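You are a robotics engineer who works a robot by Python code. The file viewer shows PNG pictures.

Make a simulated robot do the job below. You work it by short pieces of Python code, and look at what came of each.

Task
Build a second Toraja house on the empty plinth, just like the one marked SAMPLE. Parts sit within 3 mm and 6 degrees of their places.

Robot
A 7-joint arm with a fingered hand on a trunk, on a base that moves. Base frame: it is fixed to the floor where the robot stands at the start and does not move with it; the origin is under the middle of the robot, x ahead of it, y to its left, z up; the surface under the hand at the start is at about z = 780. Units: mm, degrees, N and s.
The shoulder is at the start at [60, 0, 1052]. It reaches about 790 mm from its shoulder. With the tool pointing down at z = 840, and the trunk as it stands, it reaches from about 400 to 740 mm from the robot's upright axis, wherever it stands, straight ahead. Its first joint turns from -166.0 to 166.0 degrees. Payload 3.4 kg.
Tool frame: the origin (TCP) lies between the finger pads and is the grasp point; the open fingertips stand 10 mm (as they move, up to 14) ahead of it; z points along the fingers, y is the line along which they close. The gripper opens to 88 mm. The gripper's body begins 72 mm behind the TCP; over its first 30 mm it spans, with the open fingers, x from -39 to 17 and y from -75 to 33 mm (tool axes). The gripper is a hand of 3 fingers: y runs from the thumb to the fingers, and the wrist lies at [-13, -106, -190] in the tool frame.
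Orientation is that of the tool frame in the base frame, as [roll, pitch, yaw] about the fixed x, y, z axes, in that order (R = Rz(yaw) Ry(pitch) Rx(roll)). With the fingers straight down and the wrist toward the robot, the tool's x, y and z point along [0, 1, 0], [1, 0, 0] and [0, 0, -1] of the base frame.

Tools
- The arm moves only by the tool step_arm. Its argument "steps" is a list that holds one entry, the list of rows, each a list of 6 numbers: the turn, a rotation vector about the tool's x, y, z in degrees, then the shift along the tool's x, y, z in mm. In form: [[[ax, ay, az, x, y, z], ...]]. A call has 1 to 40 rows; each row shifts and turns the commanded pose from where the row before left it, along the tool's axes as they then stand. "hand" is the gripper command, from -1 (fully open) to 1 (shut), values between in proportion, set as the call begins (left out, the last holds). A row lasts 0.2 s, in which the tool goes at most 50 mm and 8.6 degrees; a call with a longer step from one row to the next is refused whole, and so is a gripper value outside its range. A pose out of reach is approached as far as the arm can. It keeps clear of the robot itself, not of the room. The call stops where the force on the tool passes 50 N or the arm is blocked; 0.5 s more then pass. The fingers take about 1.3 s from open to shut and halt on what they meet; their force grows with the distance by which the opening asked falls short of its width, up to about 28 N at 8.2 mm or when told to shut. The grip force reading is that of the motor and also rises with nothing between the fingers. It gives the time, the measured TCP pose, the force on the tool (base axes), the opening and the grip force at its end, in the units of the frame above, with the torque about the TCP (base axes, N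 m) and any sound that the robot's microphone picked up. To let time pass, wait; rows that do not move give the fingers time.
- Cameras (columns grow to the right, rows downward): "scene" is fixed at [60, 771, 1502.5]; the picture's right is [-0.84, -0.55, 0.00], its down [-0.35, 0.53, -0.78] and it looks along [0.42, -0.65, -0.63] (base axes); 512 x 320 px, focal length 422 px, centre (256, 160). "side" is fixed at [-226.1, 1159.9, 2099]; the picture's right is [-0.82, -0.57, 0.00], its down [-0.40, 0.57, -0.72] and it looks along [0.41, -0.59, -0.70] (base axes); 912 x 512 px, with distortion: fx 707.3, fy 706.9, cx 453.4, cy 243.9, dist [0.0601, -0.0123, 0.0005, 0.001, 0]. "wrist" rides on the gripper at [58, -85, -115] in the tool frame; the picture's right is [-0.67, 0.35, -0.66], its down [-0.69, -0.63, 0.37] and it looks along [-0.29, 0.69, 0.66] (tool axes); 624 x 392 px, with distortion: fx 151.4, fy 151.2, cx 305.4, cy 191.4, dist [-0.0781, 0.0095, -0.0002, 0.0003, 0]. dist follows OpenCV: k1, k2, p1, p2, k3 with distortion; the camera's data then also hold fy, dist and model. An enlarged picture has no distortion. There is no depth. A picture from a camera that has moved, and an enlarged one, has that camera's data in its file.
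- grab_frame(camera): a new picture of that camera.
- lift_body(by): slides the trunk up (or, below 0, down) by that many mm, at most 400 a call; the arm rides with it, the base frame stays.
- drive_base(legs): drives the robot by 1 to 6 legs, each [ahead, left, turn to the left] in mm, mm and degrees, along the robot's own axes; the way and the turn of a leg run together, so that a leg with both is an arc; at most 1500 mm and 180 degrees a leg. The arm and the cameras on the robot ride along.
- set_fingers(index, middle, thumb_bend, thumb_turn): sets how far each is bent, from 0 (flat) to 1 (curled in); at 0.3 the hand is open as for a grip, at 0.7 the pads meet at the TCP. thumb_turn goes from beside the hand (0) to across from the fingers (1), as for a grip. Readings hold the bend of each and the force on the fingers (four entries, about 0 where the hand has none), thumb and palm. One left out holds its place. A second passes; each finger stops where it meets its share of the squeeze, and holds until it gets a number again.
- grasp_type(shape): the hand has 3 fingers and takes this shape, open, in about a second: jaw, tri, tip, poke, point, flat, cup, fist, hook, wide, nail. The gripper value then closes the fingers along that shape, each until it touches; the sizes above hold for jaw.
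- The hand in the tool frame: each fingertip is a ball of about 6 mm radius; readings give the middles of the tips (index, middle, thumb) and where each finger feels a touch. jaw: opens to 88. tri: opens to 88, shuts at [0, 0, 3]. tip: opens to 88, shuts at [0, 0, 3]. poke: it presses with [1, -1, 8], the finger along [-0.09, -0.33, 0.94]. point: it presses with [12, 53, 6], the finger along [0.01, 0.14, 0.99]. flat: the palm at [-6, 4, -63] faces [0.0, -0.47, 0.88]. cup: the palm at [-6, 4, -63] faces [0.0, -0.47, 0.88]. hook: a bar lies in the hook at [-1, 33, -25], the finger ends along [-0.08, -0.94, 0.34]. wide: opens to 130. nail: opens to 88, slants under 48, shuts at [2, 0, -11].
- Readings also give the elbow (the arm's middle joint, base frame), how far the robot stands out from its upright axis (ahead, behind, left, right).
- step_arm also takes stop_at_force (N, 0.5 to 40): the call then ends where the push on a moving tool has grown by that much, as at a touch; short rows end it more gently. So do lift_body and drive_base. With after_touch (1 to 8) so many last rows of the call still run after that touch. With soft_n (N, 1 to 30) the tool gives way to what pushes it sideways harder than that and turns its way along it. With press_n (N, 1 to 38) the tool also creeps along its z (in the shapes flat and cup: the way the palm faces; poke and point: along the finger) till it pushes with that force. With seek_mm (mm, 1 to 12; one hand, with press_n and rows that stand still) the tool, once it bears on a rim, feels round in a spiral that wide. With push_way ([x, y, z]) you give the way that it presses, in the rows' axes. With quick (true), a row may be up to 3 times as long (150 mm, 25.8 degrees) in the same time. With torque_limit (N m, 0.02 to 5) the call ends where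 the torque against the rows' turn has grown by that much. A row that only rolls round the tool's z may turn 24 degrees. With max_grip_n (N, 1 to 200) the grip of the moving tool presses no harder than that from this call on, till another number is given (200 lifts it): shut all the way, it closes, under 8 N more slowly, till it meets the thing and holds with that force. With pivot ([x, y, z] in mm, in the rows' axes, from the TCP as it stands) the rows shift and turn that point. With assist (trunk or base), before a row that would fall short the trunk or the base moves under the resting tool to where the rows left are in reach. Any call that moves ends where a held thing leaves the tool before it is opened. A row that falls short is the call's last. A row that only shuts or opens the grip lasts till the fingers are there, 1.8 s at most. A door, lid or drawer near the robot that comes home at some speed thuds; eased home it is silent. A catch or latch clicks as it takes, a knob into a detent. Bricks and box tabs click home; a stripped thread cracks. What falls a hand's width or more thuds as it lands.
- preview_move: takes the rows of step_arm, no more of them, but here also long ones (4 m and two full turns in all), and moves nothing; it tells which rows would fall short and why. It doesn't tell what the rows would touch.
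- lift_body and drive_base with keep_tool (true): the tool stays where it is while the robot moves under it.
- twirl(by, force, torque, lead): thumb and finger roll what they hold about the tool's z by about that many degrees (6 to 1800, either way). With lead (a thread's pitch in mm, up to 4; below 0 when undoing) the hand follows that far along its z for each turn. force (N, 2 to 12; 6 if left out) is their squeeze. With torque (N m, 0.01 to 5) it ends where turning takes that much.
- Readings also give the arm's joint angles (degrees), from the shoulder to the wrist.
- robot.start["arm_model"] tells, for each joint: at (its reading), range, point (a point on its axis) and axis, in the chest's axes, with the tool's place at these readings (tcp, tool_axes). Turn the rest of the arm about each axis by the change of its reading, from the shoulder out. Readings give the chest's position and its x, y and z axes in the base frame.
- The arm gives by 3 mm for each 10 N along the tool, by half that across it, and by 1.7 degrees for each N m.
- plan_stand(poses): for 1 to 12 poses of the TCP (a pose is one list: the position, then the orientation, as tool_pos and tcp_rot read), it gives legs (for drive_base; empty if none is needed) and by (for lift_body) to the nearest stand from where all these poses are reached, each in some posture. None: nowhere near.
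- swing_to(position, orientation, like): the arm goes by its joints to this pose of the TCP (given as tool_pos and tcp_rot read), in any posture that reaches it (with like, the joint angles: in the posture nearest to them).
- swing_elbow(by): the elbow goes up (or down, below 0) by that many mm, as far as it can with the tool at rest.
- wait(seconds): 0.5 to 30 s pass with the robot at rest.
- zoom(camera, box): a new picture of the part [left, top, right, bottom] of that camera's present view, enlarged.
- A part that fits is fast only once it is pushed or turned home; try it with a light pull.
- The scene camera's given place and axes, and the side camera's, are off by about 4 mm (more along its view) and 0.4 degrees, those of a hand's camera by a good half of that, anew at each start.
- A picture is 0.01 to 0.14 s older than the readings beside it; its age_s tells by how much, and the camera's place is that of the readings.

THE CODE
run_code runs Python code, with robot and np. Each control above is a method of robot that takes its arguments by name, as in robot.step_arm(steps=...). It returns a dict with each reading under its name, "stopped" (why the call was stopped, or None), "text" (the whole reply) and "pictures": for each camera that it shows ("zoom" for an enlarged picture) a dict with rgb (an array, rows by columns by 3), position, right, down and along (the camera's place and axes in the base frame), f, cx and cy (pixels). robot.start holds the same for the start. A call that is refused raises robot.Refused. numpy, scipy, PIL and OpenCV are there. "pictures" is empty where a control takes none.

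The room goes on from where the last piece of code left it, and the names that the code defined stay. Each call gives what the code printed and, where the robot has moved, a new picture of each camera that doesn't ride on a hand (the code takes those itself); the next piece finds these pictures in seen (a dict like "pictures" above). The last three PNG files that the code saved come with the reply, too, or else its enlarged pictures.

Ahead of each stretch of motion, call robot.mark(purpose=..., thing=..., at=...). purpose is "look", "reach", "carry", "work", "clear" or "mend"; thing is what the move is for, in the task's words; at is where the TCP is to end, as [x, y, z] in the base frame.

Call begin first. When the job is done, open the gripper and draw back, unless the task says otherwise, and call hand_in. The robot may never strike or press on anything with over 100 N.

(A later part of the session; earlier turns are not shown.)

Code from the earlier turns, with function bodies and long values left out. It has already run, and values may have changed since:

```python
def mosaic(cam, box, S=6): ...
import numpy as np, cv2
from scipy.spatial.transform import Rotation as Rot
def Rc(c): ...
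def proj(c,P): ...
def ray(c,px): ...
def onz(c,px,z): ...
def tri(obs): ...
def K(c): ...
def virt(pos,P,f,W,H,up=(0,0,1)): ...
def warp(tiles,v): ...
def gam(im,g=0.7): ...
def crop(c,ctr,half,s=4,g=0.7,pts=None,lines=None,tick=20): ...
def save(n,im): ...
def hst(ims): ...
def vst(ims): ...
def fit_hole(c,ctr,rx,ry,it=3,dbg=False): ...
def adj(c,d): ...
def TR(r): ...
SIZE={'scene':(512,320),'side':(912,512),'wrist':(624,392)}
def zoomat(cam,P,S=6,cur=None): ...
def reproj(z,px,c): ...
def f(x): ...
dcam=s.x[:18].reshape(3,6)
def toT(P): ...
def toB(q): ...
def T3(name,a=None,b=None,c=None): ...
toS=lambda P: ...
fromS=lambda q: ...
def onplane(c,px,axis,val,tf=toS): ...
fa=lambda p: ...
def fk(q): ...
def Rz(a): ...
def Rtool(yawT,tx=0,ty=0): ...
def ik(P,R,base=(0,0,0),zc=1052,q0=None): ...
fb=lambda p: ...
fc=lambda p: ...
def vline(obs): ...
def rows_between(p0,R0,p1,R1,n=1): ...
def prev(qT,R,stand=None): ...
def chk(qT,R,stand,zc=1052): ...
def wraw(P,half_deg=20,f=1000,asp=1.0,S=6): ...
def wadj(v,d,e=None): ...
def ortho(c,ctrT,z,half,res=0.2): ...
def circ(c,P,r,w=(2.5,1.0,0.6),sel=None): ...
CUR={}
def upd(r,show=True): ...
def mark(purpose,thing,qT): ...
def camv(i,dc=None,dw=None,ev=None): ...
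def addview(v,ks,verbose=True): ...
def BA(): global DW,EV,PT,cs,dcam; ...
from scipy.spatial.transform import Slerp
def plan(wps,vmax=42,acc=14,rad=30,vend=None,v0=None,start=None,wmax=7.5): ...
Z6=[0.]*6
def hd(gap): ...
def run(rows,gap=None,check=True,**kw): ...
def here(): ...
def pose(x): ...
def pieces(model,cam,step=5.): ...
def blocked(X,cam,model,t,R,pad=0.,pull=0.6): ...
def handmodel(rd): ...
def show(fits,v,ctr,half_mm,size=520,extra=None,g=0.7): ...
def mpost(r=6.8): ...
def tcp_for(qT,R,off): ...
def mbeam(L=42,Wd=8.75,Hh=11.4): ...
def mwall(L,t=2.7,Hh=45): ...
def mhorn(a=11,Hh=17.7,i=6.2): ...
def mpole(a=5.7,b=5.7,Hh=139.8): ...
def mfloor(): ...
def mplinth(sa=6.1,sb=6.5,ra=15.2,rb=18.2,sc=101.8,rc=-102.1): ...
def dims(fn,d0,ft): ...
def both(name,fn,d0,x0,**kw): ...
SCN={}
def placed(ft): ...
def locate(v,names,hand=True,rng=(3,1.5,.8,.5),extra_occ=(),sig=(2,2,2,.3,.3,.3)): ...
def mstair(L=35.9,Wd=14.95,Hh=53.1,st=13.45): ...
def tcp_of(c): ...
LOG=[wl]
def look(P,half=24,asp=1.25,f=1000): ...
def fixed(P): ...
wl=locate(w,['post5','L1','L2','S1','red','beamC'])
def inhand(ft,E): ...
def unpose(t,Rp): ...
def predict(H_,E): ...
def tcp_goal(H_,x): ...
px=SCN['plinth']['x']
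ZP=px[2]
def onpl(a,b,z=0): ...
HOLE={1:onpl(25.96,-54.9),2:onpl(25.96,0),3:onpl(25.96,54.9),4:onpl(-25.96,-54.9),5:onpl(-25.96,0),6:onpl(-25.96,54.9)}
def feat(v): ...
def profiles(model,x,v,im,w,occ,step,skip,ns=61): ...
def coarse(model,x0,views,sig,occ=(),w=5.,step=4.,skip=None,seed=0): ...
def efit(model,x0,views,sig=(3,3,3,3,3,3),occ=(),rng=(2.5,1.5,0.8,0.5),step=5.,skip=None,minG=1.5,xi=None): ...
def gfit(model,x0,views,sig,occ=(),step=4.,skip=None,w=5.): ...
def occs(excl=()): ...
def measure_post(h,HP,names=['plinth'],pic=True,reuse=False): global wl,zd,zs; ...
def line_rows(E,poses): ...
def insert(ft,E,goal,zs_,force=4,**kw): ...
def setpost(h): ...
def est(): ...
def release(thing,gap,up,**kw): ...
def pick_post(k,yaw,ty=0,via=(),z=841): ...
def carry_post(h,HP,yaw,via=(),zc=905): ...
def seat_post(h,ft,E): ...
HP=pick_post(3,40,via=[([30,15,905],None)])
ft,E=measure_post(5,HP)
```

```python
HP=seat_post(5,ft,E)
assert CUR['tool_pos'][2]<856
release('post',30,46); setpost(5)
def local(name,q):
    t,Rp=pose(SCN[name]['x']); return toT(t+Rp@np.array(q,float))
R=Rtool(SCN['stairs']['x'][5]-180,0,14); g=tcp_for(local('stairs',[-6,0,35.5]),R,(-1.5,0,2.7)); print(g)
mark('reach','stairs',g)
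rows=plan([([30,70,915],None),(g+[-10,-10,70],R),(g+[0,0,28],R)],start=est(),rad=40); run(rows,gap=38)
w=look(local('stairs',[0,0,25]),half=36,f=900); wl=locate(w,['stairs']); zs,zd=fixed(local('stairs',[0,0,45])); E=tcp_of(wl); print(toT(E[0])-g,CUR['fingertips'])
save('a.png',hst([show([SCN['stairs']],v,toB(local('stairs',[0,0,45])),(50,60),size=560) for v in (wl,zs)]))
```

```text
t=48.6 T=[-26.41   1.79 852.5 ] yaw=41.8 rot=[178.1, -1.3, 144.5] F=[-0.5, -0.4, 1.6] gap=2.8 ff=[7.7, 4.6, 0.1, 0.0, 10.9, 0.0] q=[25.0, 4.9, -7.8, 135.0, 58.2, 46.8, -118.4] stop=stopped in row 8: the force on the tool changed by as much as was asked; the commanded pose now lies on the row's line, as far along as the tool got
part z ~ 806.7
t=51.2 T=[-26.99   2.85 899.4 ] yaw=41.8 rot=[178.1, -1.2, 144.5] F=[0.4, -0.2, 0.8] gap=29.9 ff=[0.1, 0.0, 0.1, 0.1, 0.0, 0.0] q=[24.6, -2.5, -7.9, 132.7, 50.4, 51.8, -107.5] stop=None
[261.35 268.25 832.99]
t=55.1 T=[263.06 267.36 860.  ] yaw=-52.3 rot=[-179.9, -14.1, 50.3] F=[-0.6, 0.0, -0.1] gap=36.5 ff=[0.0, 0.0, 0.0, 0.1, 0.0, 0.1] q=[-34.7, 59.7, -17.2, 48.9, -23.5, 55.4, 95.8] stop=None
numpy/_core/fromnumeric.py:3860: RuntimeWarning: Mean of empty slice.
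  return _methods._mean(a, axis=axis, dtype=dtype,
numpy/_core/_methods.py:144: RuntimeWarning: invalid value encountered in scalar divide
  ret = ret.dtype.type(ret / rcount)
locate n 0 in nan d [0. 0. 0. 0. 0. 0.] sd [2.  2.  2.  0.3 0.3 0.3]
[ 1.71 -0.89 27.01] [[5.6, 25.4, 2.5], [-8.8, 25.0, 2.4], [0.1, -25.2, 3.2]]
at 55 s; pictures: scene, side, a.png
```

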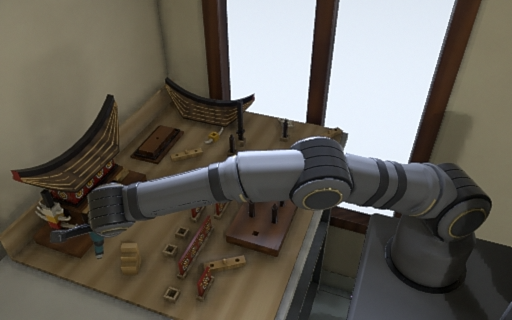

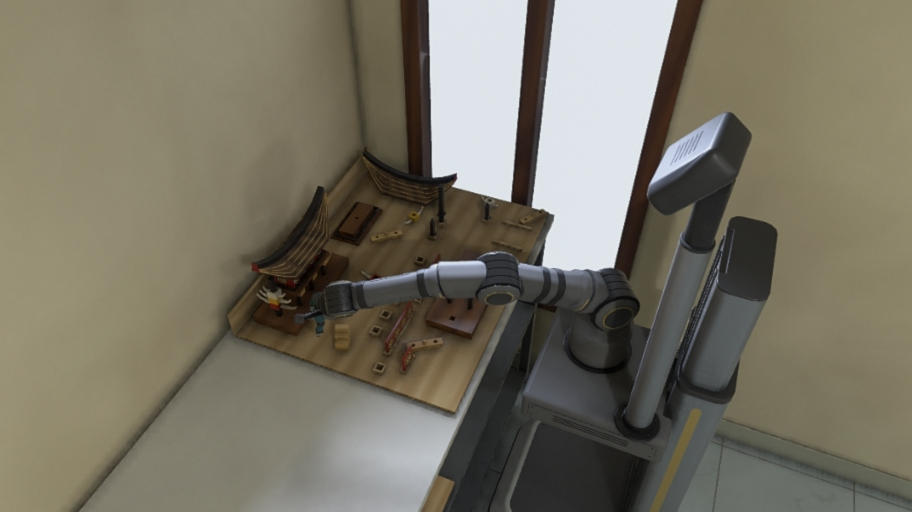

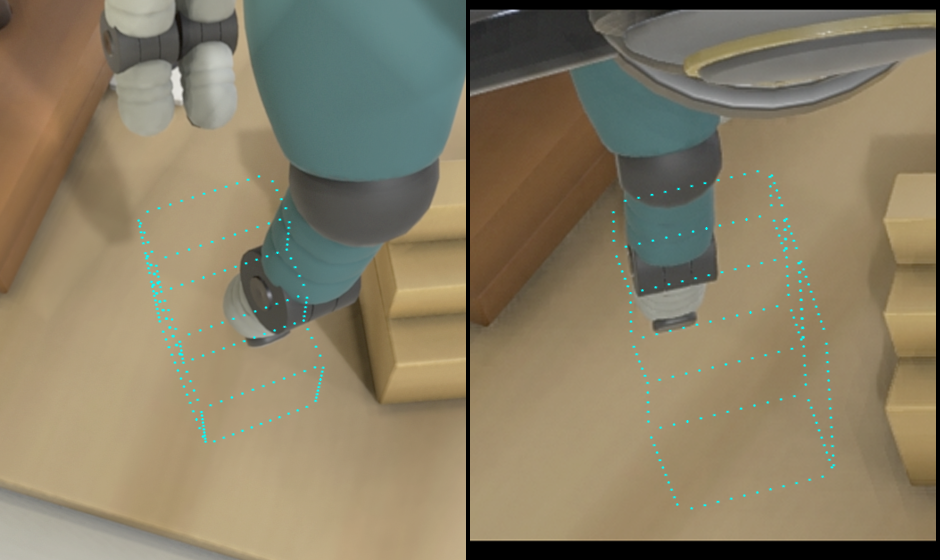

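```python
print(CUR['text'][:200]); print([k for k in CUR])
def wide(cam,P,Wd,Hh,f=None):
    c=robot.start['pictures'][cam]; f=6*c['f'] if f is None else f; v=virt(c['position'],toB(P),f,Wd,Hh); W_,H_=SIZE[cam]; w,h=W_/6,H_/6
    g=np.array([[0,0],[Wd,0],[0,Hh],[Wd,Hh]],float); q=proj(c,c['position']+100*ray(v,g)); lo=q.min(0)-1; hi=q.max(0)+1; tiles=[]
    nx=max(1,int(np.ceil((hi[0]-lo[0]-w)/(0.88*w)))+1); ny=max(1,int(np.ceil((hi[1]-lo[1]-h)/(0.88*h)))+1)
    for y in (np.linspace(lo[1],hi[1]-h,ny) if ny>1 else [(lo[1]+hi[1]-h)/2]):
        for x in (np.linspace(lo[0],hi[0]-w,nx) if nx>1 else [(lo[0]+hi[0]-w)/2]):
            x0=float(np.clip(x,0,W_-w)); y0=float(np.clip(y,0,H_-h)); tiles.append(robot.zoom(camera=cam,box=[x0,y0,x0+w,y0+h])['pictures']['zoom'])
    return adj(warp(tiles,v),dcam[0 if cam=='scene' else 1])
zs=wide('scene',[215,255,820],500,420); zd=wide('side',[215,255,820],500,420)
print(toT(onz(adj(seen['scene'],dcam[0]),[(122,273),(136,274)],794.5)))
big=wide('side',[180,0,810],1900,1350); save('b.png',cv2.resize(gam(big['rgb']),None,fx=0.7,fy=0.7,interpolation=cv2.INTER_AREA))
save('a.png',hst([crop(v,(250,210),(150,150),2,tick=50) for v in (zs,zd)]))
```

```text
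t: 55.1
tool_pos: [607.3, 492.9, 860.0]
tcp_rot: [-179.9, -14.1, 50.3]
force: [-0.6, 0.0, -0.1]
ft_torque: [0.01, 0.02, 0.02]
finger_gap: 36.5
finger_force: 0.1
shape: jaw
bend: [0.53, 0.53, 0.54, 1.0
['stopped', 'text', 't', 'tool_pos', 'tcp_rot', 'force', 'ft_torque', 'finger_gap', 'finger_force', 'shape', 'bend', 'finger forces', 'fingertips', 'joint angles', 'elbow', "joints allow a turn about the tool's z of", 'trunk travel left (down, up)', 'robot x, y, heading', 'stands out', 'chest position', 'chest axes']
[[222.65 272.06 794.5 ]
 [194.96 264.36 794.5 ]]
at 55 s; pictures: b.png, a.png
```

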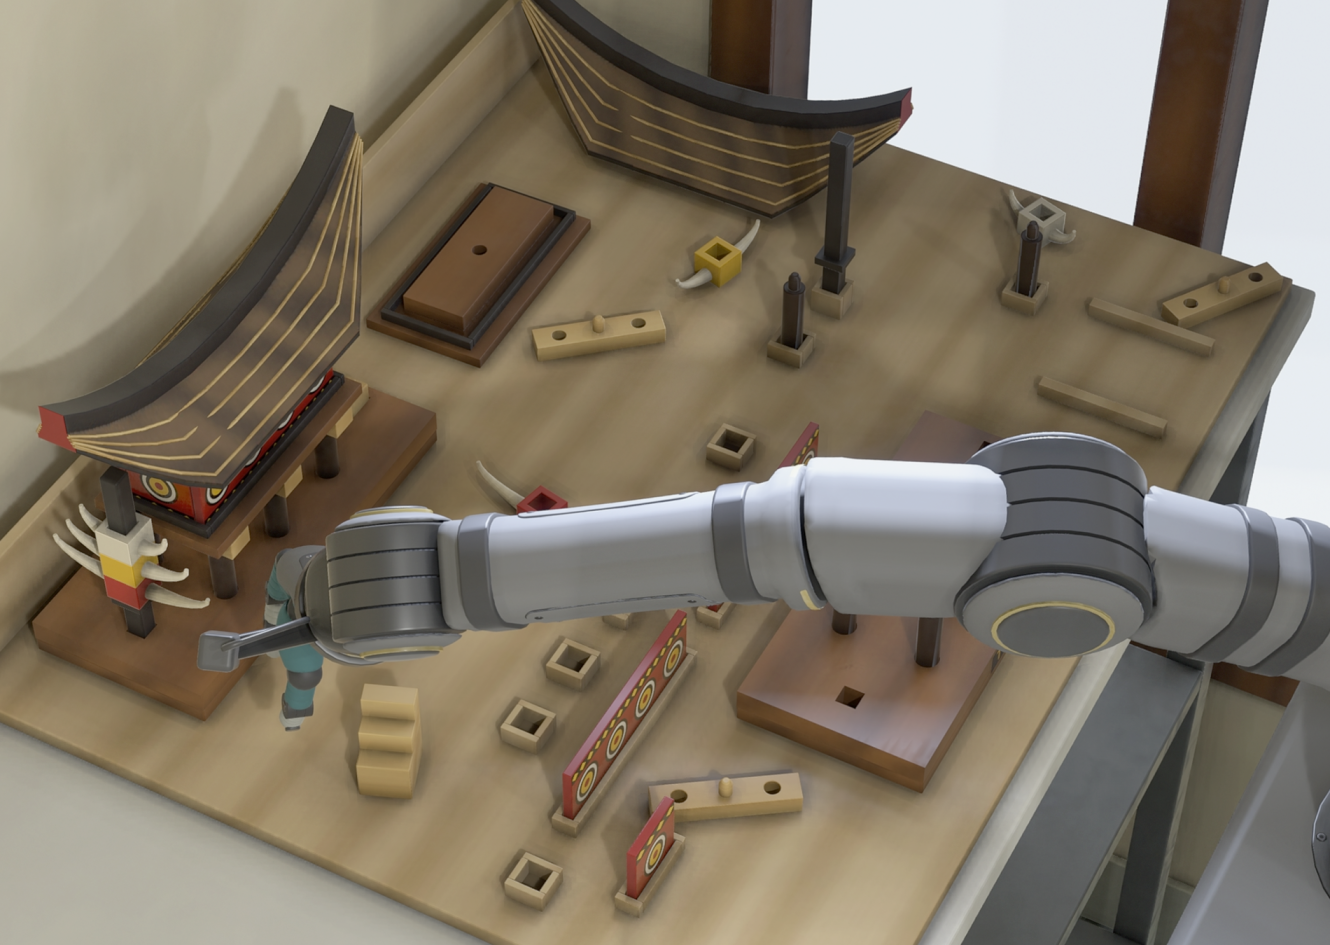

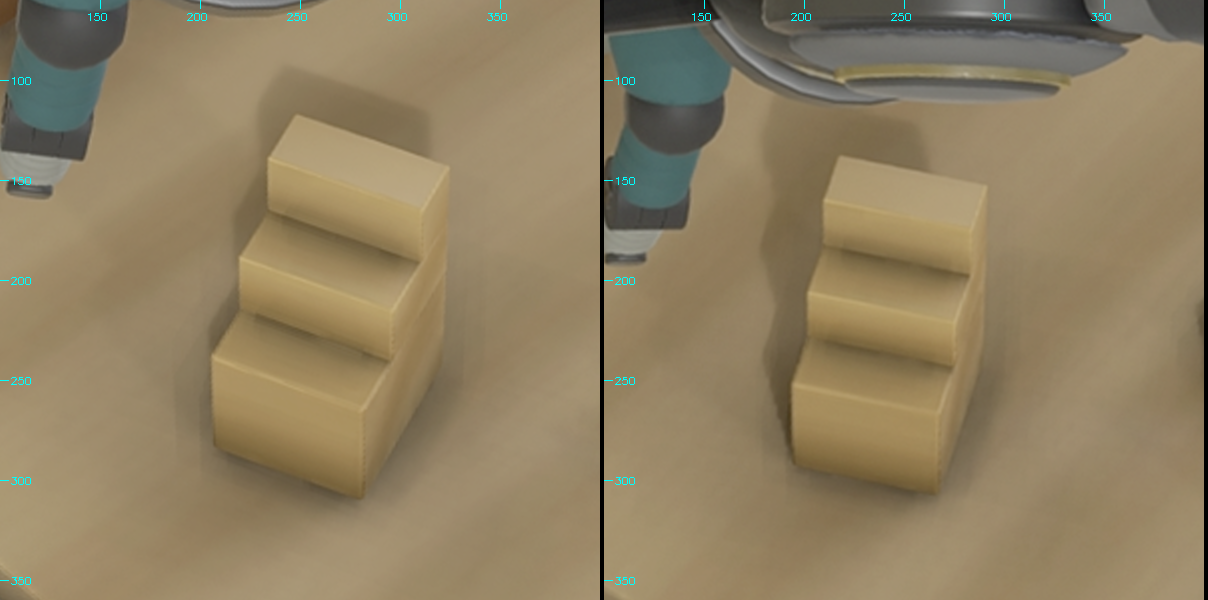

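```python
fa=lambda p:(100+p[0]/2,60+p[1]/2)
c4=toT(onz(zs,[fa(p) for p in [(296,115),(449,167),(421,210),(268,157)]],847.6)); print(c4)
d=(c4[2]+c4[3]-c4[0]-c4[1])[:2]; wd=(c4[0]+c4[3]-c4[1]-c4[2])[:2]; yaw=np.degrees(np.arctan2(wd[1],wd[0]))+90; ctr=c4.mean(0)[:2]+12*np.array([np.cos(np.radians(yaw)),np.sin(np.radians(yaw))]); print(ctr,yaw)
SCN['stairs']=gfit(mstair(),list(ctr)+[794.5,0,0,yaw],[zs,zd],sig=(2,2,.05,.05,.05,3),skip=lambda p:p[:,2]<2); print(SCN['stairs']['x'],SCN['stairs']['txt'])
ys=SCN['stairs']['x'][5]; M=(-395,68); q=local('stairs',[-6,0,38])
for n,yp,tx,ty in [('along',ys-180,0,10),('along',ys-180,0,0),('along2',ys,0,0),('across',ys-90,0,0)]:
    print(n,round(yp),chk(q,Rtool(yp,tx,ty),M,997)); yq=(yp-ys-90+180)%360-180
    print('   place',round(yq),chk([0,-96,845],Rtool(yq,tx,ty),M,997))
save('a.png',hst([show([SCN['stairs']],v,toB(local('stairs',[0,0,28])),(30,38),size=450) for v in (zs,zd)]))
```

```text
[[231.11 241.62 847.6 ]
 [203.64 230.82 847.6 ]
 [199.82 241.45 847.6 ]
 [227.22 252.1  847.6 ]]
[211.08 252.67] 111.3425086204808
[211.   252.62 794.48   0.04  -0.03 111.95] [n=106 in=0.76 med=0.16] [n=105 in=0.77 med=0.18]
along -68 d=534 rel=-97 err=0.0 q=[-29  57   0  57 -42  68 118]
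   place 90 d=468 rel=125 err=0.0 q=[  35   39    0   86   24   86 -130]
along -68 d=567 rel=-97 err=0.0 q=[-29  69   0  33 -37  84 103]
   place 90 d=442 rel=128 err=0.0 q=[  38   33    0   94   29   79 -140]
along2 112 d=607 rel=104 err=20.8 q=[  -8   80   -2   14   38   91 -104]
   place -90 d=329 rel=-80 err=0.0 q=[ 10  13   0 125 -52  48 118]
across 22 d=473 rel=6 err=0.0 q=[-16  41   0  84  12  19 -16]
   place -180 d=468 rel=-161 err=0.0 q=[ 19  38   0  86 -11  91 164]
at 55 s; pictures: a.png
```

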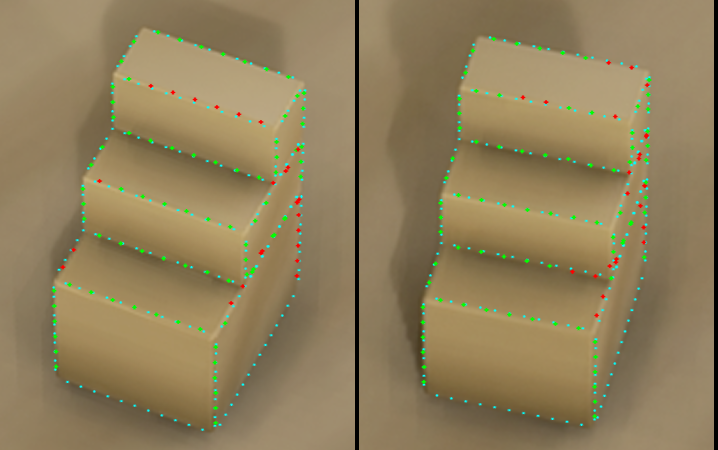

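```python
R=Rtool(ys-180,0,12); g=tcp_for(local('stairs',[-6,0,35.5]),R,(-1.5,0,2.7)); print(g)
mark('reach','stairs',g); p=toT(est()[0])
run(plan([((p+g)/2*[1,1,0]+[0,0,876],None),(g+[0,0,36],R),(g+[0,0,20],R)],start=est(),rad=14,vmax=25))
w=look(local('stairs',[0,0,25]),half=36,f=900); zs,zd=fixed(local('stairs',[0,0,40]))
f_=gfit(mstair(),SCN['stairs']['x'],[zs,zd],sig=(2,2,.05,.05,.05,3),skip=lambda p:p[:,2]<2,occ=[handmodel(CUR)]); print(f_['x'],f_['txt'])
wl=locate(w,['stairs','L2']); LOG.append(wl); E=tcp_of(wl); print(toT(E[0])-g,CUR['fingertips'])
save('a.png',hst([show([SCN['stairs']],v,toB(local('stairs',[0,0,40])),(45,50),size=560) for v in (wl,zs)]))
```

```text
[214.07 247.37 832.93]
t=56.3 T=[215.   247.29 853.2 ] yaw=-68.0 rot=[-179.9, -12.1, 34.6] F=[0.5, 0.4, 0.1] gap=36.5 ff=[0.0, 0.0, 0.0, 0.1, 0.0, 0.0] q=[-40.6, 55.2, -21.5, 59.0, -23.1, 63.1, 110.5] stop=None
[210.99 252.74 794.47   0.05  -0.03 112.17] [n=34 in=0.79 med=0.18] [n=40 in=0.75 med=0.15]
locate n 63 in 0.76 d [-1.08  1.13  1.19 -0.1  -0.03  0.5 ] sd [0.63 0.76 0.45 0.25 0.17 0.18]
[ 0.97  1.07 21.62] [[5.6, 25.4, 2.5], [-8.8, 25.0, 2.4], [0.1, -25.2, 3.2]]
at 56 s; pictures: scene, side, a.png
```

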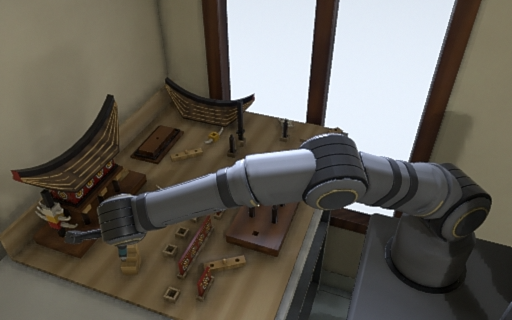

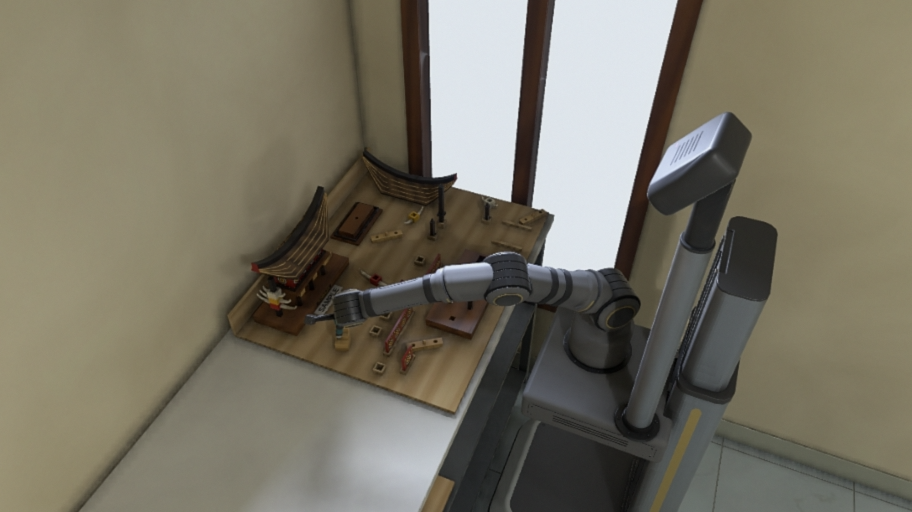

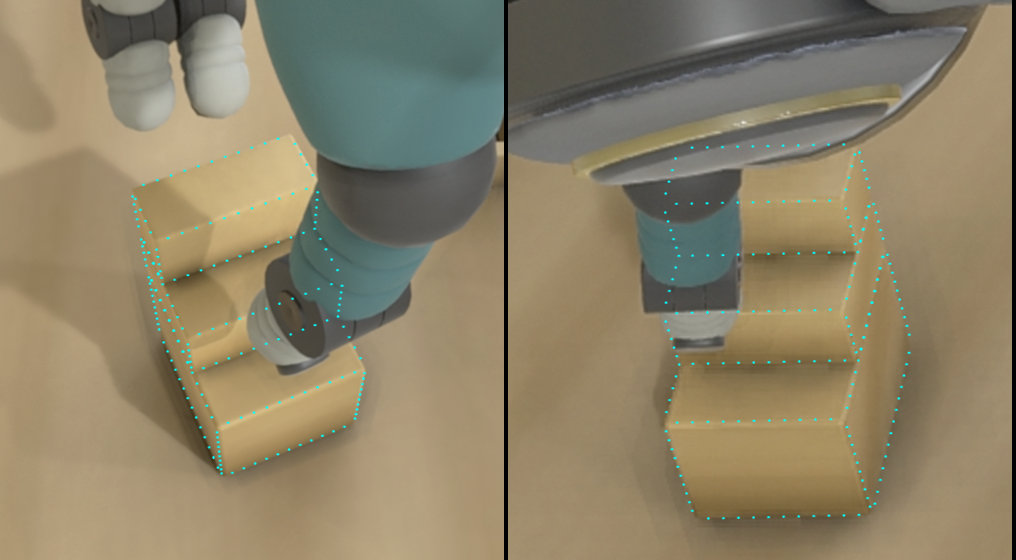

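```python
E=(E[0]-[0,0,0.7],TR(CUR)[1])
run(plan([(g,R)],start=E,vmax=14,acc=8)); r=run([Z6],gap=0,max_grip_n=13); print(r['fingertips'],r.get('touch'))
w=look(local('stairs',[0,0,25]),half=30,f=900); wl=dict(w,d=np.zeros(6)); zs,zd=fixed(local('stairs',[0,0,30]))
ft=gfit(mstair(),SCN['stairs']['x'],[zs,zd],sig=(2,2,.5,1,1,3),skip=lambda p:p[:,2]<2,occ=[handmodel(CUR)]); print(ft['x'],ft['txt'])
f2=gfit(mstair(),ft['x'],[wl],sig=(2,2,1,1,1,2),skip=lambda p:p[:,2]<2,occ=[handmodel(CUR)]); print(f2['x'],f2['txt'])
HS=inhand(f2,TR(CUR))
save('a.png',hst([show([f_],v,toB(local('stairs',[0,0,32])),(40,45),size=500) for v,f_ in ((wl,f2),(zs,ft))]))
```

```text
t=57.4 T=[213.9  246.01 834.1 ] yaw=-68.5 rot=[179.9, -12.1, 34.2] F=[1.0, 0.8, 0.4] gap=36.5 ff=[0.0, 0.0, 0.1, 0.0, 0.0, 0.0] q=[-40.8, 57.1, -21.7, 59.9, -23.1, 61.2, 112.3] stop=None
t=59.1 T=[213.87 245.91 834.1 ] yaw=-68.5 rot=[179.9, -12.0, 34.2] F=[0.3, 0.4, -0.2] gap=19.0 ff=[7.7, 4.3, 0.1, 0.0, 12.2, 0.0] q=[-40.8, 57.0, -21.7, 59.9, -23.1, 61.2, 112.3] stop=None
[[5.7, 17.2, 2.5], [-9.2, 15.9, 2.8], [0.9, -15.0, 2.5]] [[4.1, 12.6, 3.1], [-9.0, 11.5, 3.1], [0.1, -10.9, 2.3]]
[211.91 251.14 794.67   1.14   0.75 109.06] [n=20 in=1.00 med=0.07] [n=22 in=0.95 med=0.05]
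[211.14 250.92 795.3    1.53   0.63 108.21] [n=76 in=0.70 med=0.08]
at 59 s; pictures: scene, side, a.png
```

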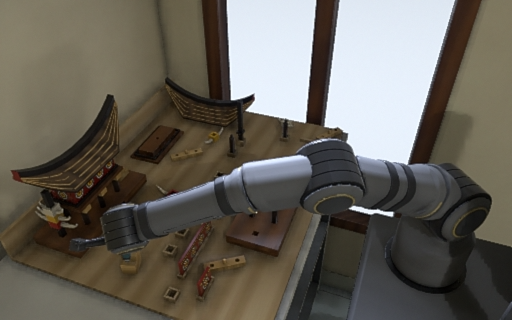

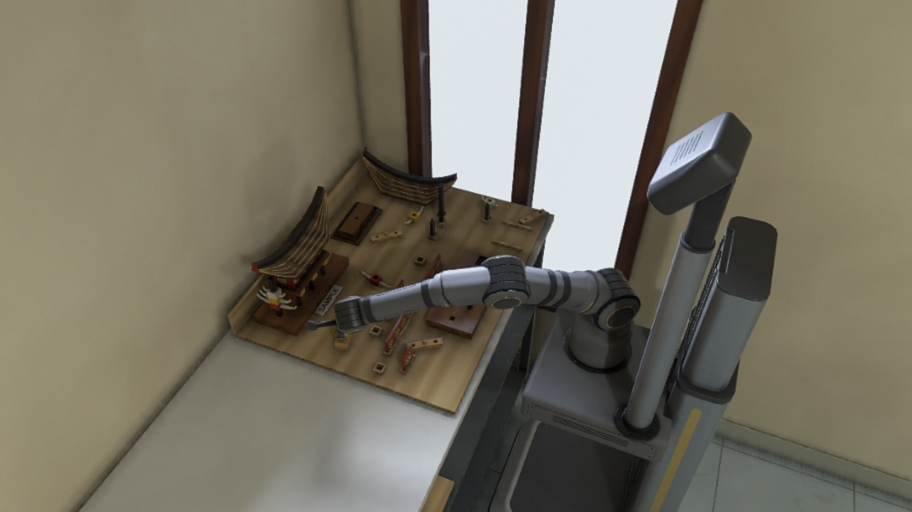

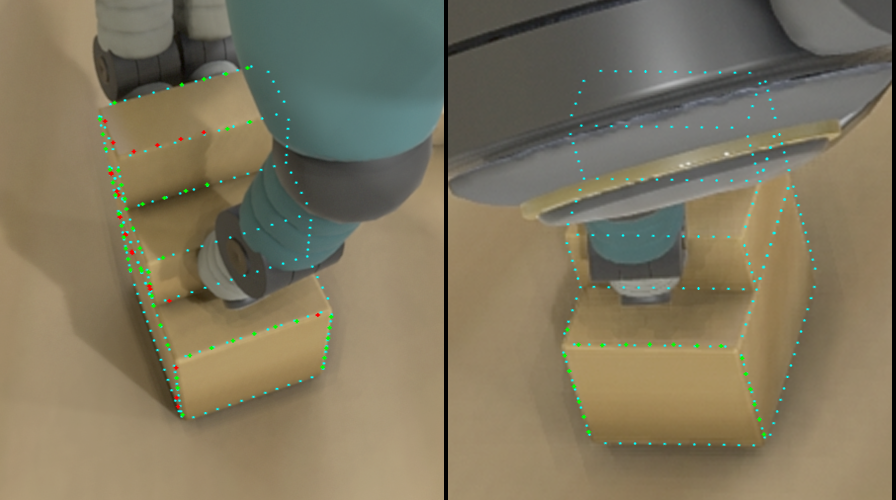

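```python
GS=onpl(0,-101.84); del SCN['stairs']
gq,gR=tcp_goal(HS,list(GS+[0,0,6])+[0,0,-90]); E=TR(CUR); p=toT(E[0]); print(gq)
mark('carry','stairs',gq-[0,0,19])
rows=plan([(p+[0,0,25],E[1]),(np.r_[p[:2]-[15,25],925],None),(np.r_[gq[:2]+[10,5],925],None),(gq+[0,0,25],gR),(gq,gR)],start=E,rad=[10,35,30,10],wmax=8); print(len(rows))
run(rows)
PL=dict(x=px,model=SCN['plinth']['model'])
def measure(model,H_,goal,ctr,names,sig=(2,2,1,2,2,2),half=32,skip=None,box=(35,42),use=(0,1,2),size=560,Wd=440,Hh=400,also=(),reuse=False,f=1000,excl=()):
    global wl,zs,zd
    if not reuse:
        w=look(ctr,half=half,f=f); wl=locate(w,names) if names else dict(w,d=np.zeros(6)); LOG.append(wl); zs=wide('scene',ctr,Wd,Hh); zd=wide('side',ctr,Wd,Hh)
    E=tcp_of(wl); x0=predict(H_,E); vs=[(wl,zs,zd)[i] for i in use]; ft=gfit(model,x0,vs,sig=sig,occ=occs(excl),step=3.5,skip=skip)
    dd=lambda x:np.r_[x[:5]-goal[:5],(x[5]-goal[5]+180)%360-180]
    print('tcp',toT(E[0]),'pred',dd(x0),'\nfit-goal',dd(ft['x']),ft['sd'],ft['txt'])
    save('a.png',hst([show([ft]+list(also),v,toB(ctr),box,size=size) for v in vs[:2]]))
    return ft,E
goal=np.r_[GS,0,0,-90]
ft,E=measure(mstair(),HS,goal,GS+[0,0,25],['plinth','posth2','posth5'],also=[PL])
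```

```text
[ -1.11 -96.65 864.92]
24
t=64.5 T=[  0.65 -98.26 863.7 ] yaw=93.7 rot=[177.8, -12.1, -163.2] F=[-1.2, 0.0, 0.2] gap=19.0 ff=[7.4, 4.2, 0.0, 0.1, 11.8, 0.0] q=[51.6, 43.5, 25.0, 79.5, 9.5, 91.0, -120.6] stop=None
locate n 71 in 0.77 d [-0.15 -1.21 -0.43  0.06  0.15  0.06] sd [0.38 0.2  0.43 0.07 0.12 0.04]
tcp [ -0.17 -99.18 863.36] pred [ 0.81 -2.19  4.41  0.48  0.24  0.42] 
fit-goal [ 0.1  -2.15  4.8  -0.27  1.47  1.71] [0.03 0.07 0.05 0.14 0.06 0.09] [n=104 in=0.85 med=0.10] [n=76 in=0.64 med=0.15] [n=78 in=0.58 med=0.24]
at 65 s; pictures: scene, side, a.png
```

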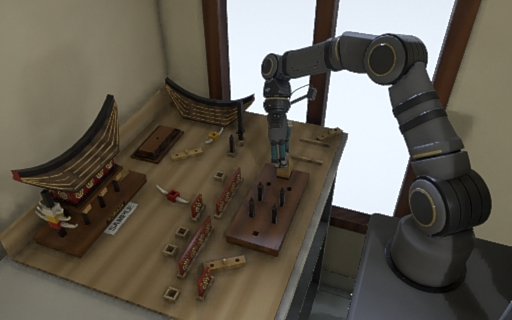

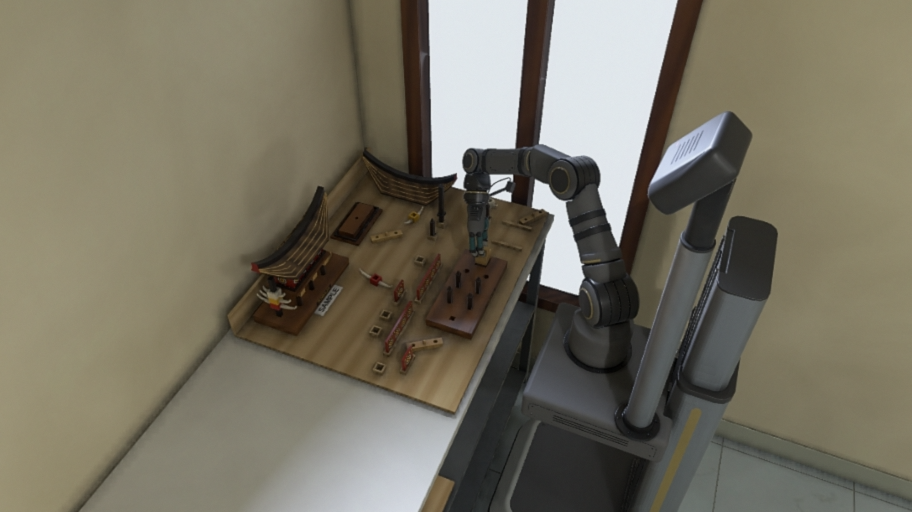

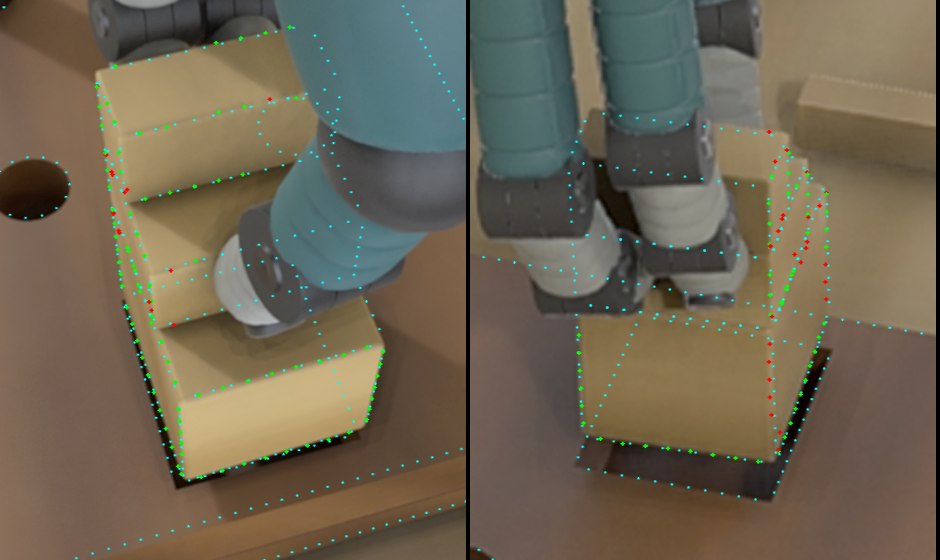

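```python
def approach(ft,E,goal,dz,n=2):
    H_=inhand(ft,E); x=np.array(goal,float); x[2]+=dz; gq,gR=tcp_goal(H_,x); p=toT(E[0]); sl=Slerp([0,1],Rot.from_matrix([E[1],gR]))
    run(line_rows(E,[(p+(gq-p)*u,sl(u).as_matrix()) for u in np.linspace(0,1,n+1)[1:]])); return H_
HS=approach(ft,E,goal,1.8)
ft,E=measure(mstair(),HS,goal,GS+[0,0,22],['plinth','posth2','posth5'],also=[PL],sig=(1,1,1,1,1,1))
```

```text
t=65.4 T=[ -0.15 -96.34 860.7 ] yaw=92.1 rot=[177.9, -10.4, -164.9] F=[1.0, -0.2, 0.0] gap=18.7 ff=[7.5, 4.1, 0.0, 0.0, 11.6, 0.1] q=[52.9, 42.0, 25.3, 82.4, 10.9, 88.0, -121.3] stop=None
locate n 71 in 0.93 d [ 0.5  -0.13 -0.3  -0.05  0.06  0.14] sd [0.34 0.16 0.33 0.07 0.11 0.04]
tcp [ -0.06 -96.58 860.29] pred [ 1.28  0.34  1.77 -0.38 -0.3   0.1 ] 
fit-goal [-0.21  0.44  2.05  0.27 -0.28 -0.83] [0.03 0.06 0.04 0.13 0.06 0.08] [n=104 in=0.80 med=0.10] [n=80 in=0.60 med=0.23] [n=75 in=0.59 med=0.22]
at 65 s; pictures: scene, side, a.png
```

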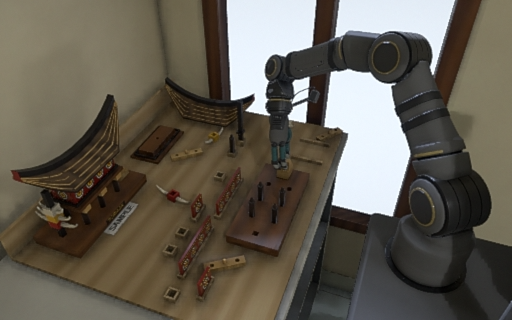

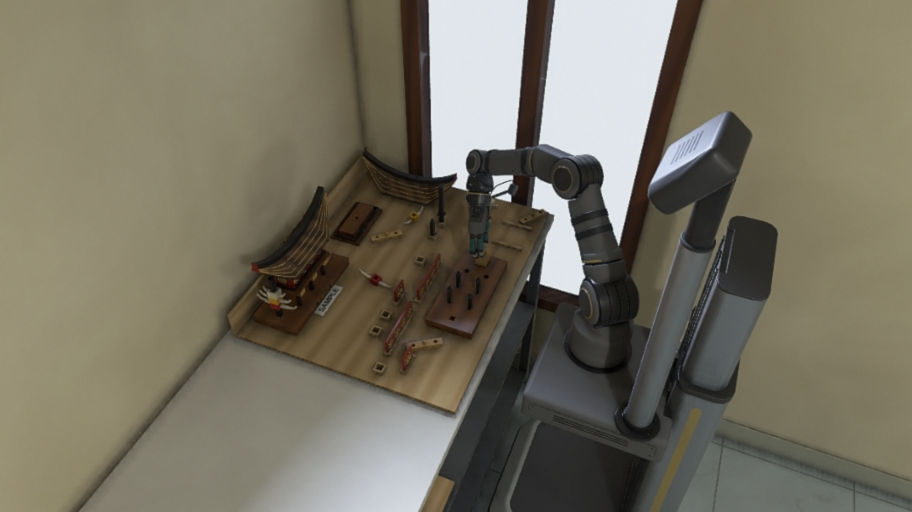

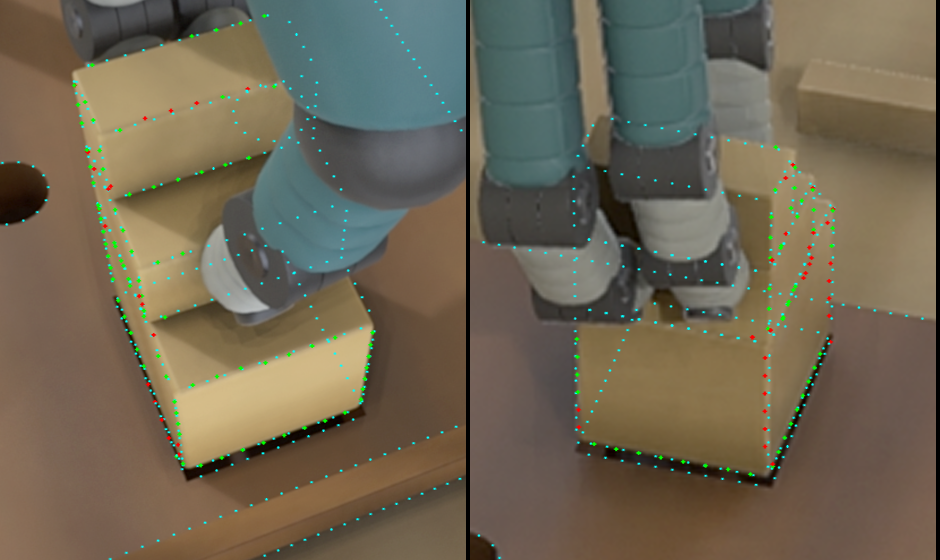

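```python
g2=goal.copy(); g2[5]-=0.3
HS=insert(ft,E,g2,ZP+np.array([1,-0.5,-2.5,-6,-10,-13.5,-15.5]),force=4)
```

```text
t=67.2 T=[  0.43 -96.47 846.7 ] yaw=92.3 rot=[178.2, -10.8, -164.7] F=[0.2, 0.5, 2.3] gap=19.3 ff=[7.7, 4.7, 0.1, 0.0, 12.5, 0.1] q=[52.3, 44.0, 24.8, 82.4, 9.9, 86.5, -121.7] stop=None
part z ~ 808.0
at 67 s; pictures: scene, side
```

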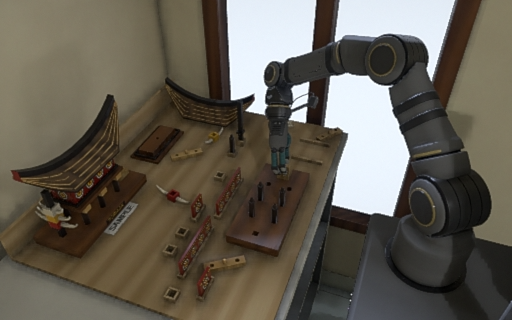

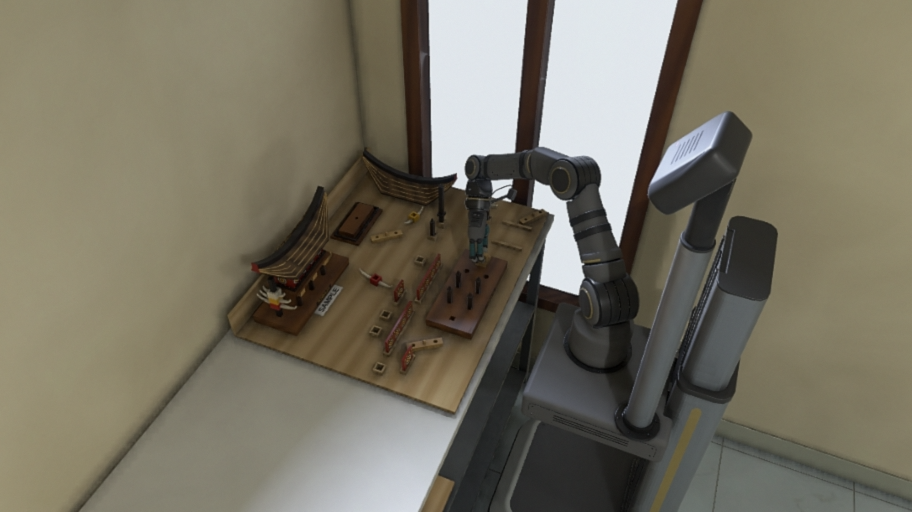

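```python
DOFF=np.array([-0.6,-0.2,-0.2])
release('stairs',36,45); SCN['stairs']=dict(x=np.r_[GS-[0,0,13],0,0,-90],model=mstair())
def verify(name,sig=(2,2,.05,.05,.05,3),zmin=2,h=15,setit=False,w=None):
    q=SCN[name]['x'][:3]+[0,0,h]; vs=list(fixed(q))+([w] if w is not None else [])
    f_=gfit(SCN[name]['model'],SCN[name]['x'],vs,sig=sig,skip=lambda p:p[:,2]<zmin,occ=occs([name])); print(name,f_['x']-SCN[name]['x'],f_['txt'])
    if setit: SCN[name]=f_
    return f_
verify('stairs',sig=(1,1,2,1,1,2),zmin=15,h=30); verify('post2',sig=(2,2,.1,.1,.1,.01),zmin=14,h=35); verify('pole',sig=(2,2,.1,1,1,2),zmin=24,h=80)
HP=pick_post(2,0,ty=-5,via=[([90,-125,905],Rtool(25,0,0))],z=842)
carry_post(1,HP,15,via=[([90,-95,912],None)],zc=908)
ft,E=measure_post(1,HP)
```

```text
t=69.3 T=[ -2.06 -96.62 889.3 ] yaw=92.3 rot=[178.2, -10.7, -164.7] F=[0.6, -0.2, -0.5] gap=35.0 ff=[0.1, 0.0, 0.0, 0.1, 0.0, 0.0] q=[52.9, 39.5, 25.8, 80.9, 11.4, 92.0, -119.9] stop=None
stairs [-0.46  1.98 -2.65  3.33  0.39 -0.01] [n=85 in=0.78 med=0.11] [n=83 in=0.76 med=0.16]
post2 [ 0.32 -0.19 -0.01  0.02 -0.03  0.  ] [n=33 in=0.70 med=0.15] [n=33 in=0.70 med=0.22]
pole [-0.05  0.18 -0.    0.01 -0.1  -0.89] [n=107 in=0.79 med=0.14] [n=104 in=0.77 med=0.16]
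t=73.1 T=[ 167.7  -157.16  841.2 ] yaw=0.0 rot=[-179.9, 5.2, 102.7] F=[0.2, 0.1, -0.5] gap=30.3 ff=[0.1, 0.0, 0.1, 0.1, 0.0, 0.1] q=[35.7, 36.8, 9.1, 89.5, 24.2, 21.1, -52.1] stop=None
t=74.7 T=[ 167.7  -157.16  841.3 ] yaw=0.0 rot=[-179.9, 5.2, 102.7] F=[-0.5, 0.5, -0.3] gap=5.7 ff=[2.1, 3.8, 0.1, 0.0, 5.4, 0.0] q=[35.7, 36.8, 9.1, 89.4, 24.2, 21.2, -52.2] stop=None
[[5.9, 7.6, 3.2], [-9.8, 6.8, 3.7], [1.6, -12.2, 2.4]]
t=77.9 T=[ 25.69 -52.43 873.4 ] yaw=15.0 rot=[-179.7, 4.9, 117.7] F=[-0.3, 0.4, -0.7] gap=4.7 ff=[3.9, 6.6, 0.1, 0.1, 9.2, 0.0] q=[48.7, 3.7, 20.1, 130.6, 54.5, 25.2, -91.9] stop=None
locate n 57 in 0.96 d [-1.67 -0.88 -0.99  0.21 -0.03  0.16] sd [0.56 0.56 0.35 0.15 0.2  0.07]
tcp [ 24.13 -52.25 872.4 ] pred [-1.19  0.98  6.06  0.44  0.19 15.15] 
fit-hole [-0.76 -0.64  7.09  1.36  0.51 15.15] [0.07 0.06 0.09 0.1  0.11 0.01] [n=26 in=1.00 med=0.05] [n=29 in=0.83 med=0.18] [n=28 in=0.57 med=0.18]
at 78 s; pictures: scene, side, a.png
```

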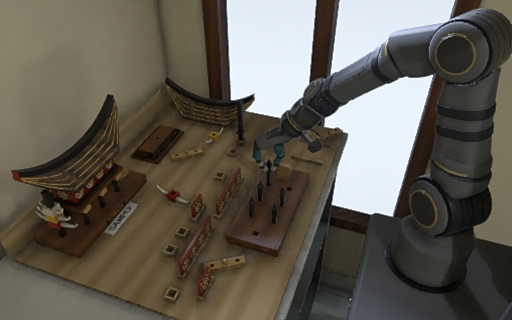

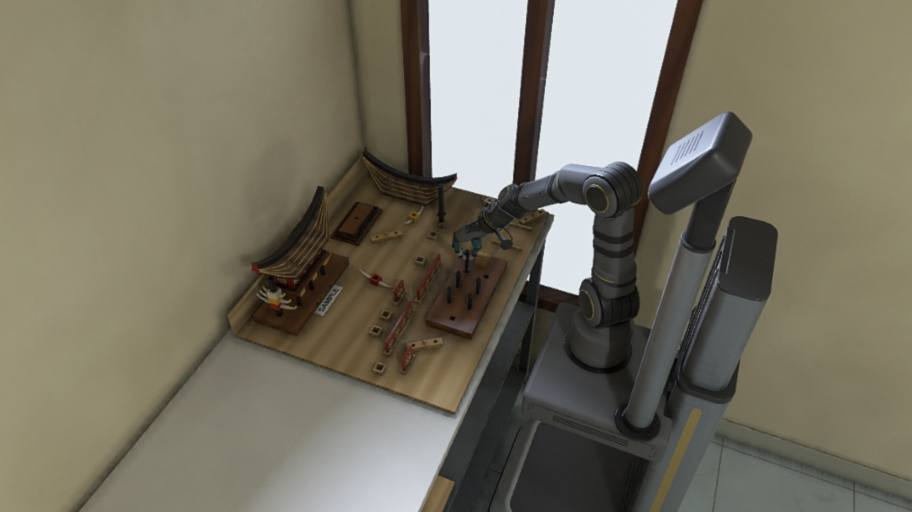

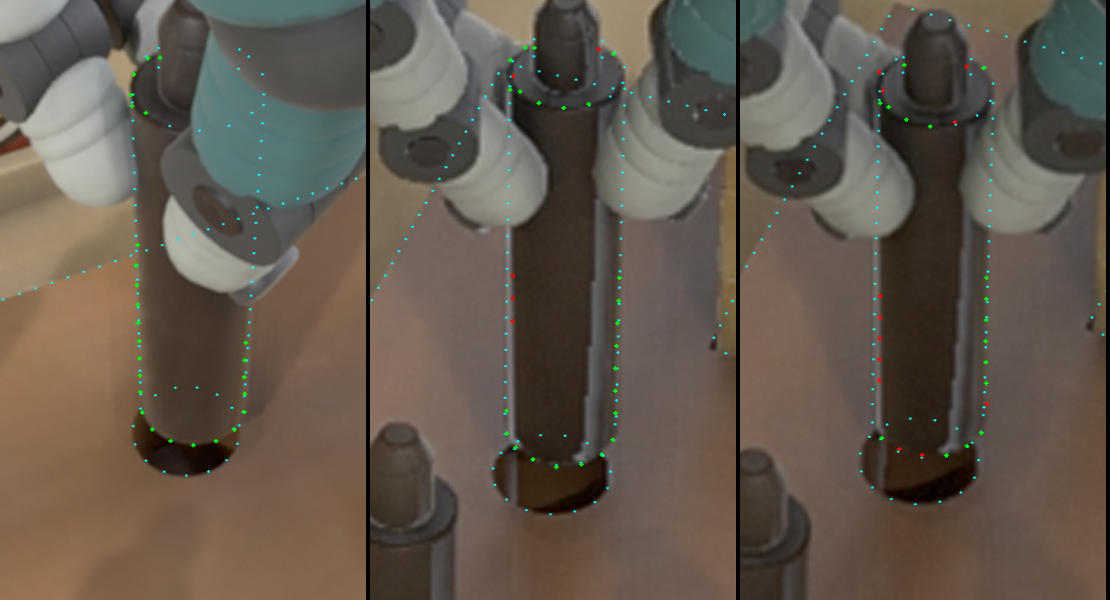

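```python
HP=seat_post(1,ft,E)
assert CUR['tool_pos'][2]<857
release('post',28,44); setpost(1)
verify('post1',sig=(2,2,.1,.1,.1,.01),zmin=14,h=35)
HP=pick_post(1,-8,via=[([45,-170,905],None)],z=842)
carry_post(4,HP,30,via=[([-20,-150,922],None)],zc=915)
ft,E=measure_post(4,HP)
```

```text
t=79.8 T=[ 24.31 -51.71 851.2 ] yaw=15.1 rot=[-179.9, 6.5, 117.8] F=[0.3, 0.4, 4.4] gap=5.6 ff=[4.5, 9.6, 0.0, 0.0, 11.0, 0.0] q=[48.9, 6.4, 21.4, 132.6, 63.0, 20.4, -102.0] stop=None
part z ~ 804.9
t=83.0 T=[ 26.04 -50.87 894.6 ] yaw=15.0 rot=[-179.9, 6.5, 117.7] F=[-0.1, 0.2, -0.4] gap=27.7 ff=[0.1, 0.0, 0.0, 0.1, 0.1, 0.0] q=[47.6, -0.5, 19.7, 130.5, 50.3, 26.7, -86.4] stop=None
Traceback (most recent call last):
  File "code40", line 5, in <module>
    verify('post1',sig=(2,2,.1,.1,.1,.01),zmin=14,h=35)
    ~~~~~~^^^^^^^^^^^^^^^^^^^^^^^^^^^^^^^^^^^^^^^^^^^^^
  File "code39", line 6, in verify
    f_=gfit(SCN[name]['model'],SCN[name]['x'],vs,sig=sig,skip=lambda p:p[:,2]<zmin,occ=occs([name])); print(name,f_['x']-SCN[name]['x'],f_['txt'])
ValueError: need at least one array to concatenate
at 83 s; pictures: scene, side, 531_zoom.png, 532_zoom.png
```

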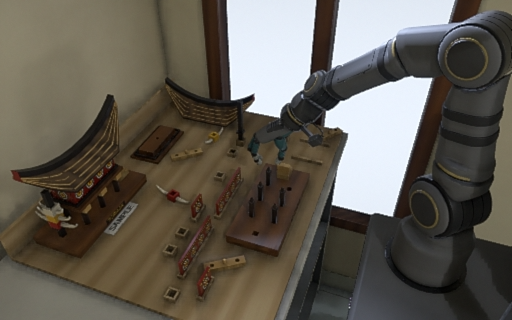

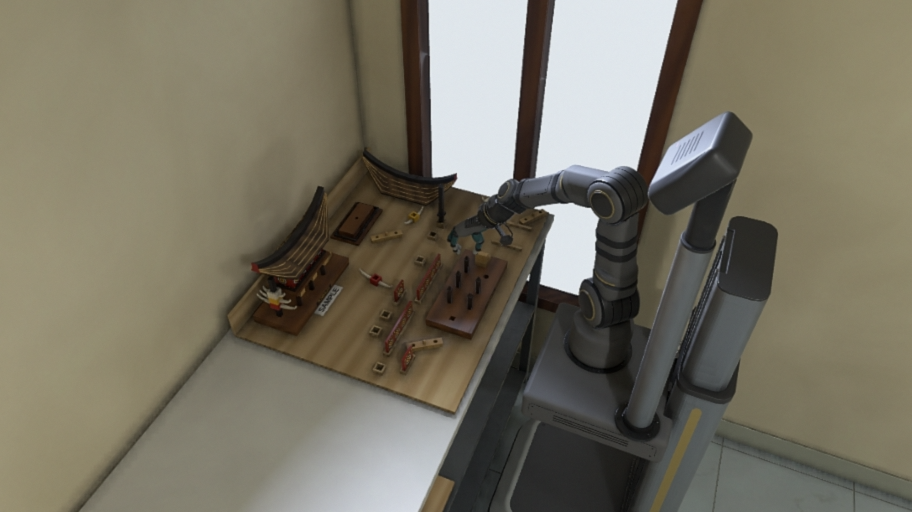

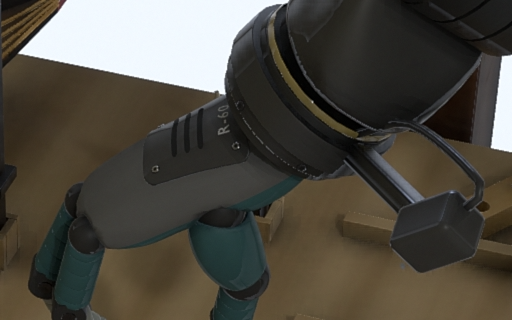

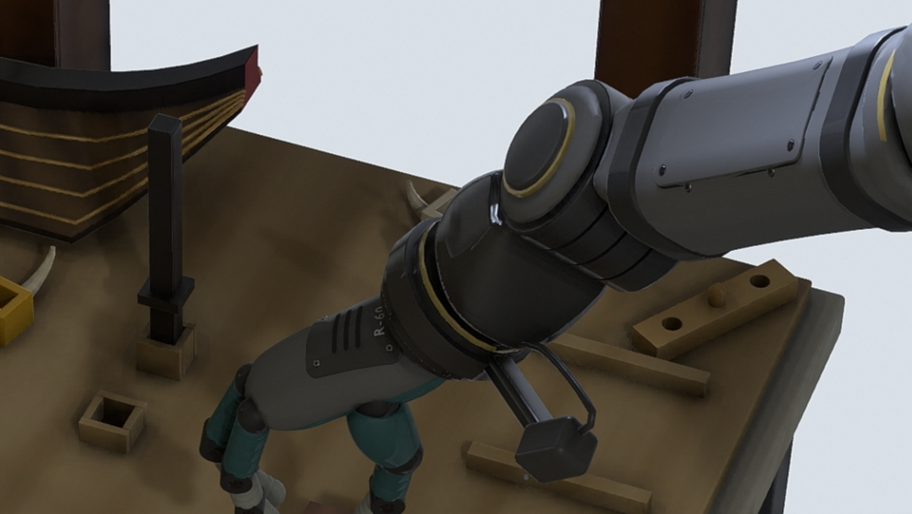

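```python
w=look([10,-110,830],half=42,f=800,asp=1.5); wl=locate(w,['plinth','posth1','posth2','posth5'])
f_=verify('stairs',sig=(1,1,1,1,1,2),zmin=15,h=30,w=wl)
f1=gfit(mpost(6.75),SCN['post1']['x'],[wl],sig=(2,2,.1,.1,.1,.01),occ=occs(['post1']),skip=lambda p:p[:,2]<14); print(f1['x']-SCN['post1']['x'],f1['txt'])
save('a.png',show([f_,f1],wl,toB([10,-110,830]),(190,120),size=1100))
```

```text
locate n 126 in 0.88 d [ 0.46 -0.41 -0.17  0.03  0.22 -0.03] sd [0.28 0.19 0.2  0.05 0.09 0.04]
stairs [-0.73  1.16 -2.18  1.89  0.79  0.38] [n=85 in=0.66 med=0.19] [n=84 in=0.65 med=0.14] [n=104 in=0.72 med=0.17]
Traceback (most recent call last):
  File "code41", line 4, in <module>
    f1=gfit(mpost(6.75),SCN['post1']['x'],[wl],sig=(2,2,.1,.1,.1,.01),occ=occs(['post1']),skip=lambda p:p[:,2]<14); print(f1['x']-SCN['post1']['x'],f1['txt'])
ValueError: need at least one array to concatenate
at 83 s; pictures: 558_zoom.png, 559_zoom.png, 560_zoom.png
```

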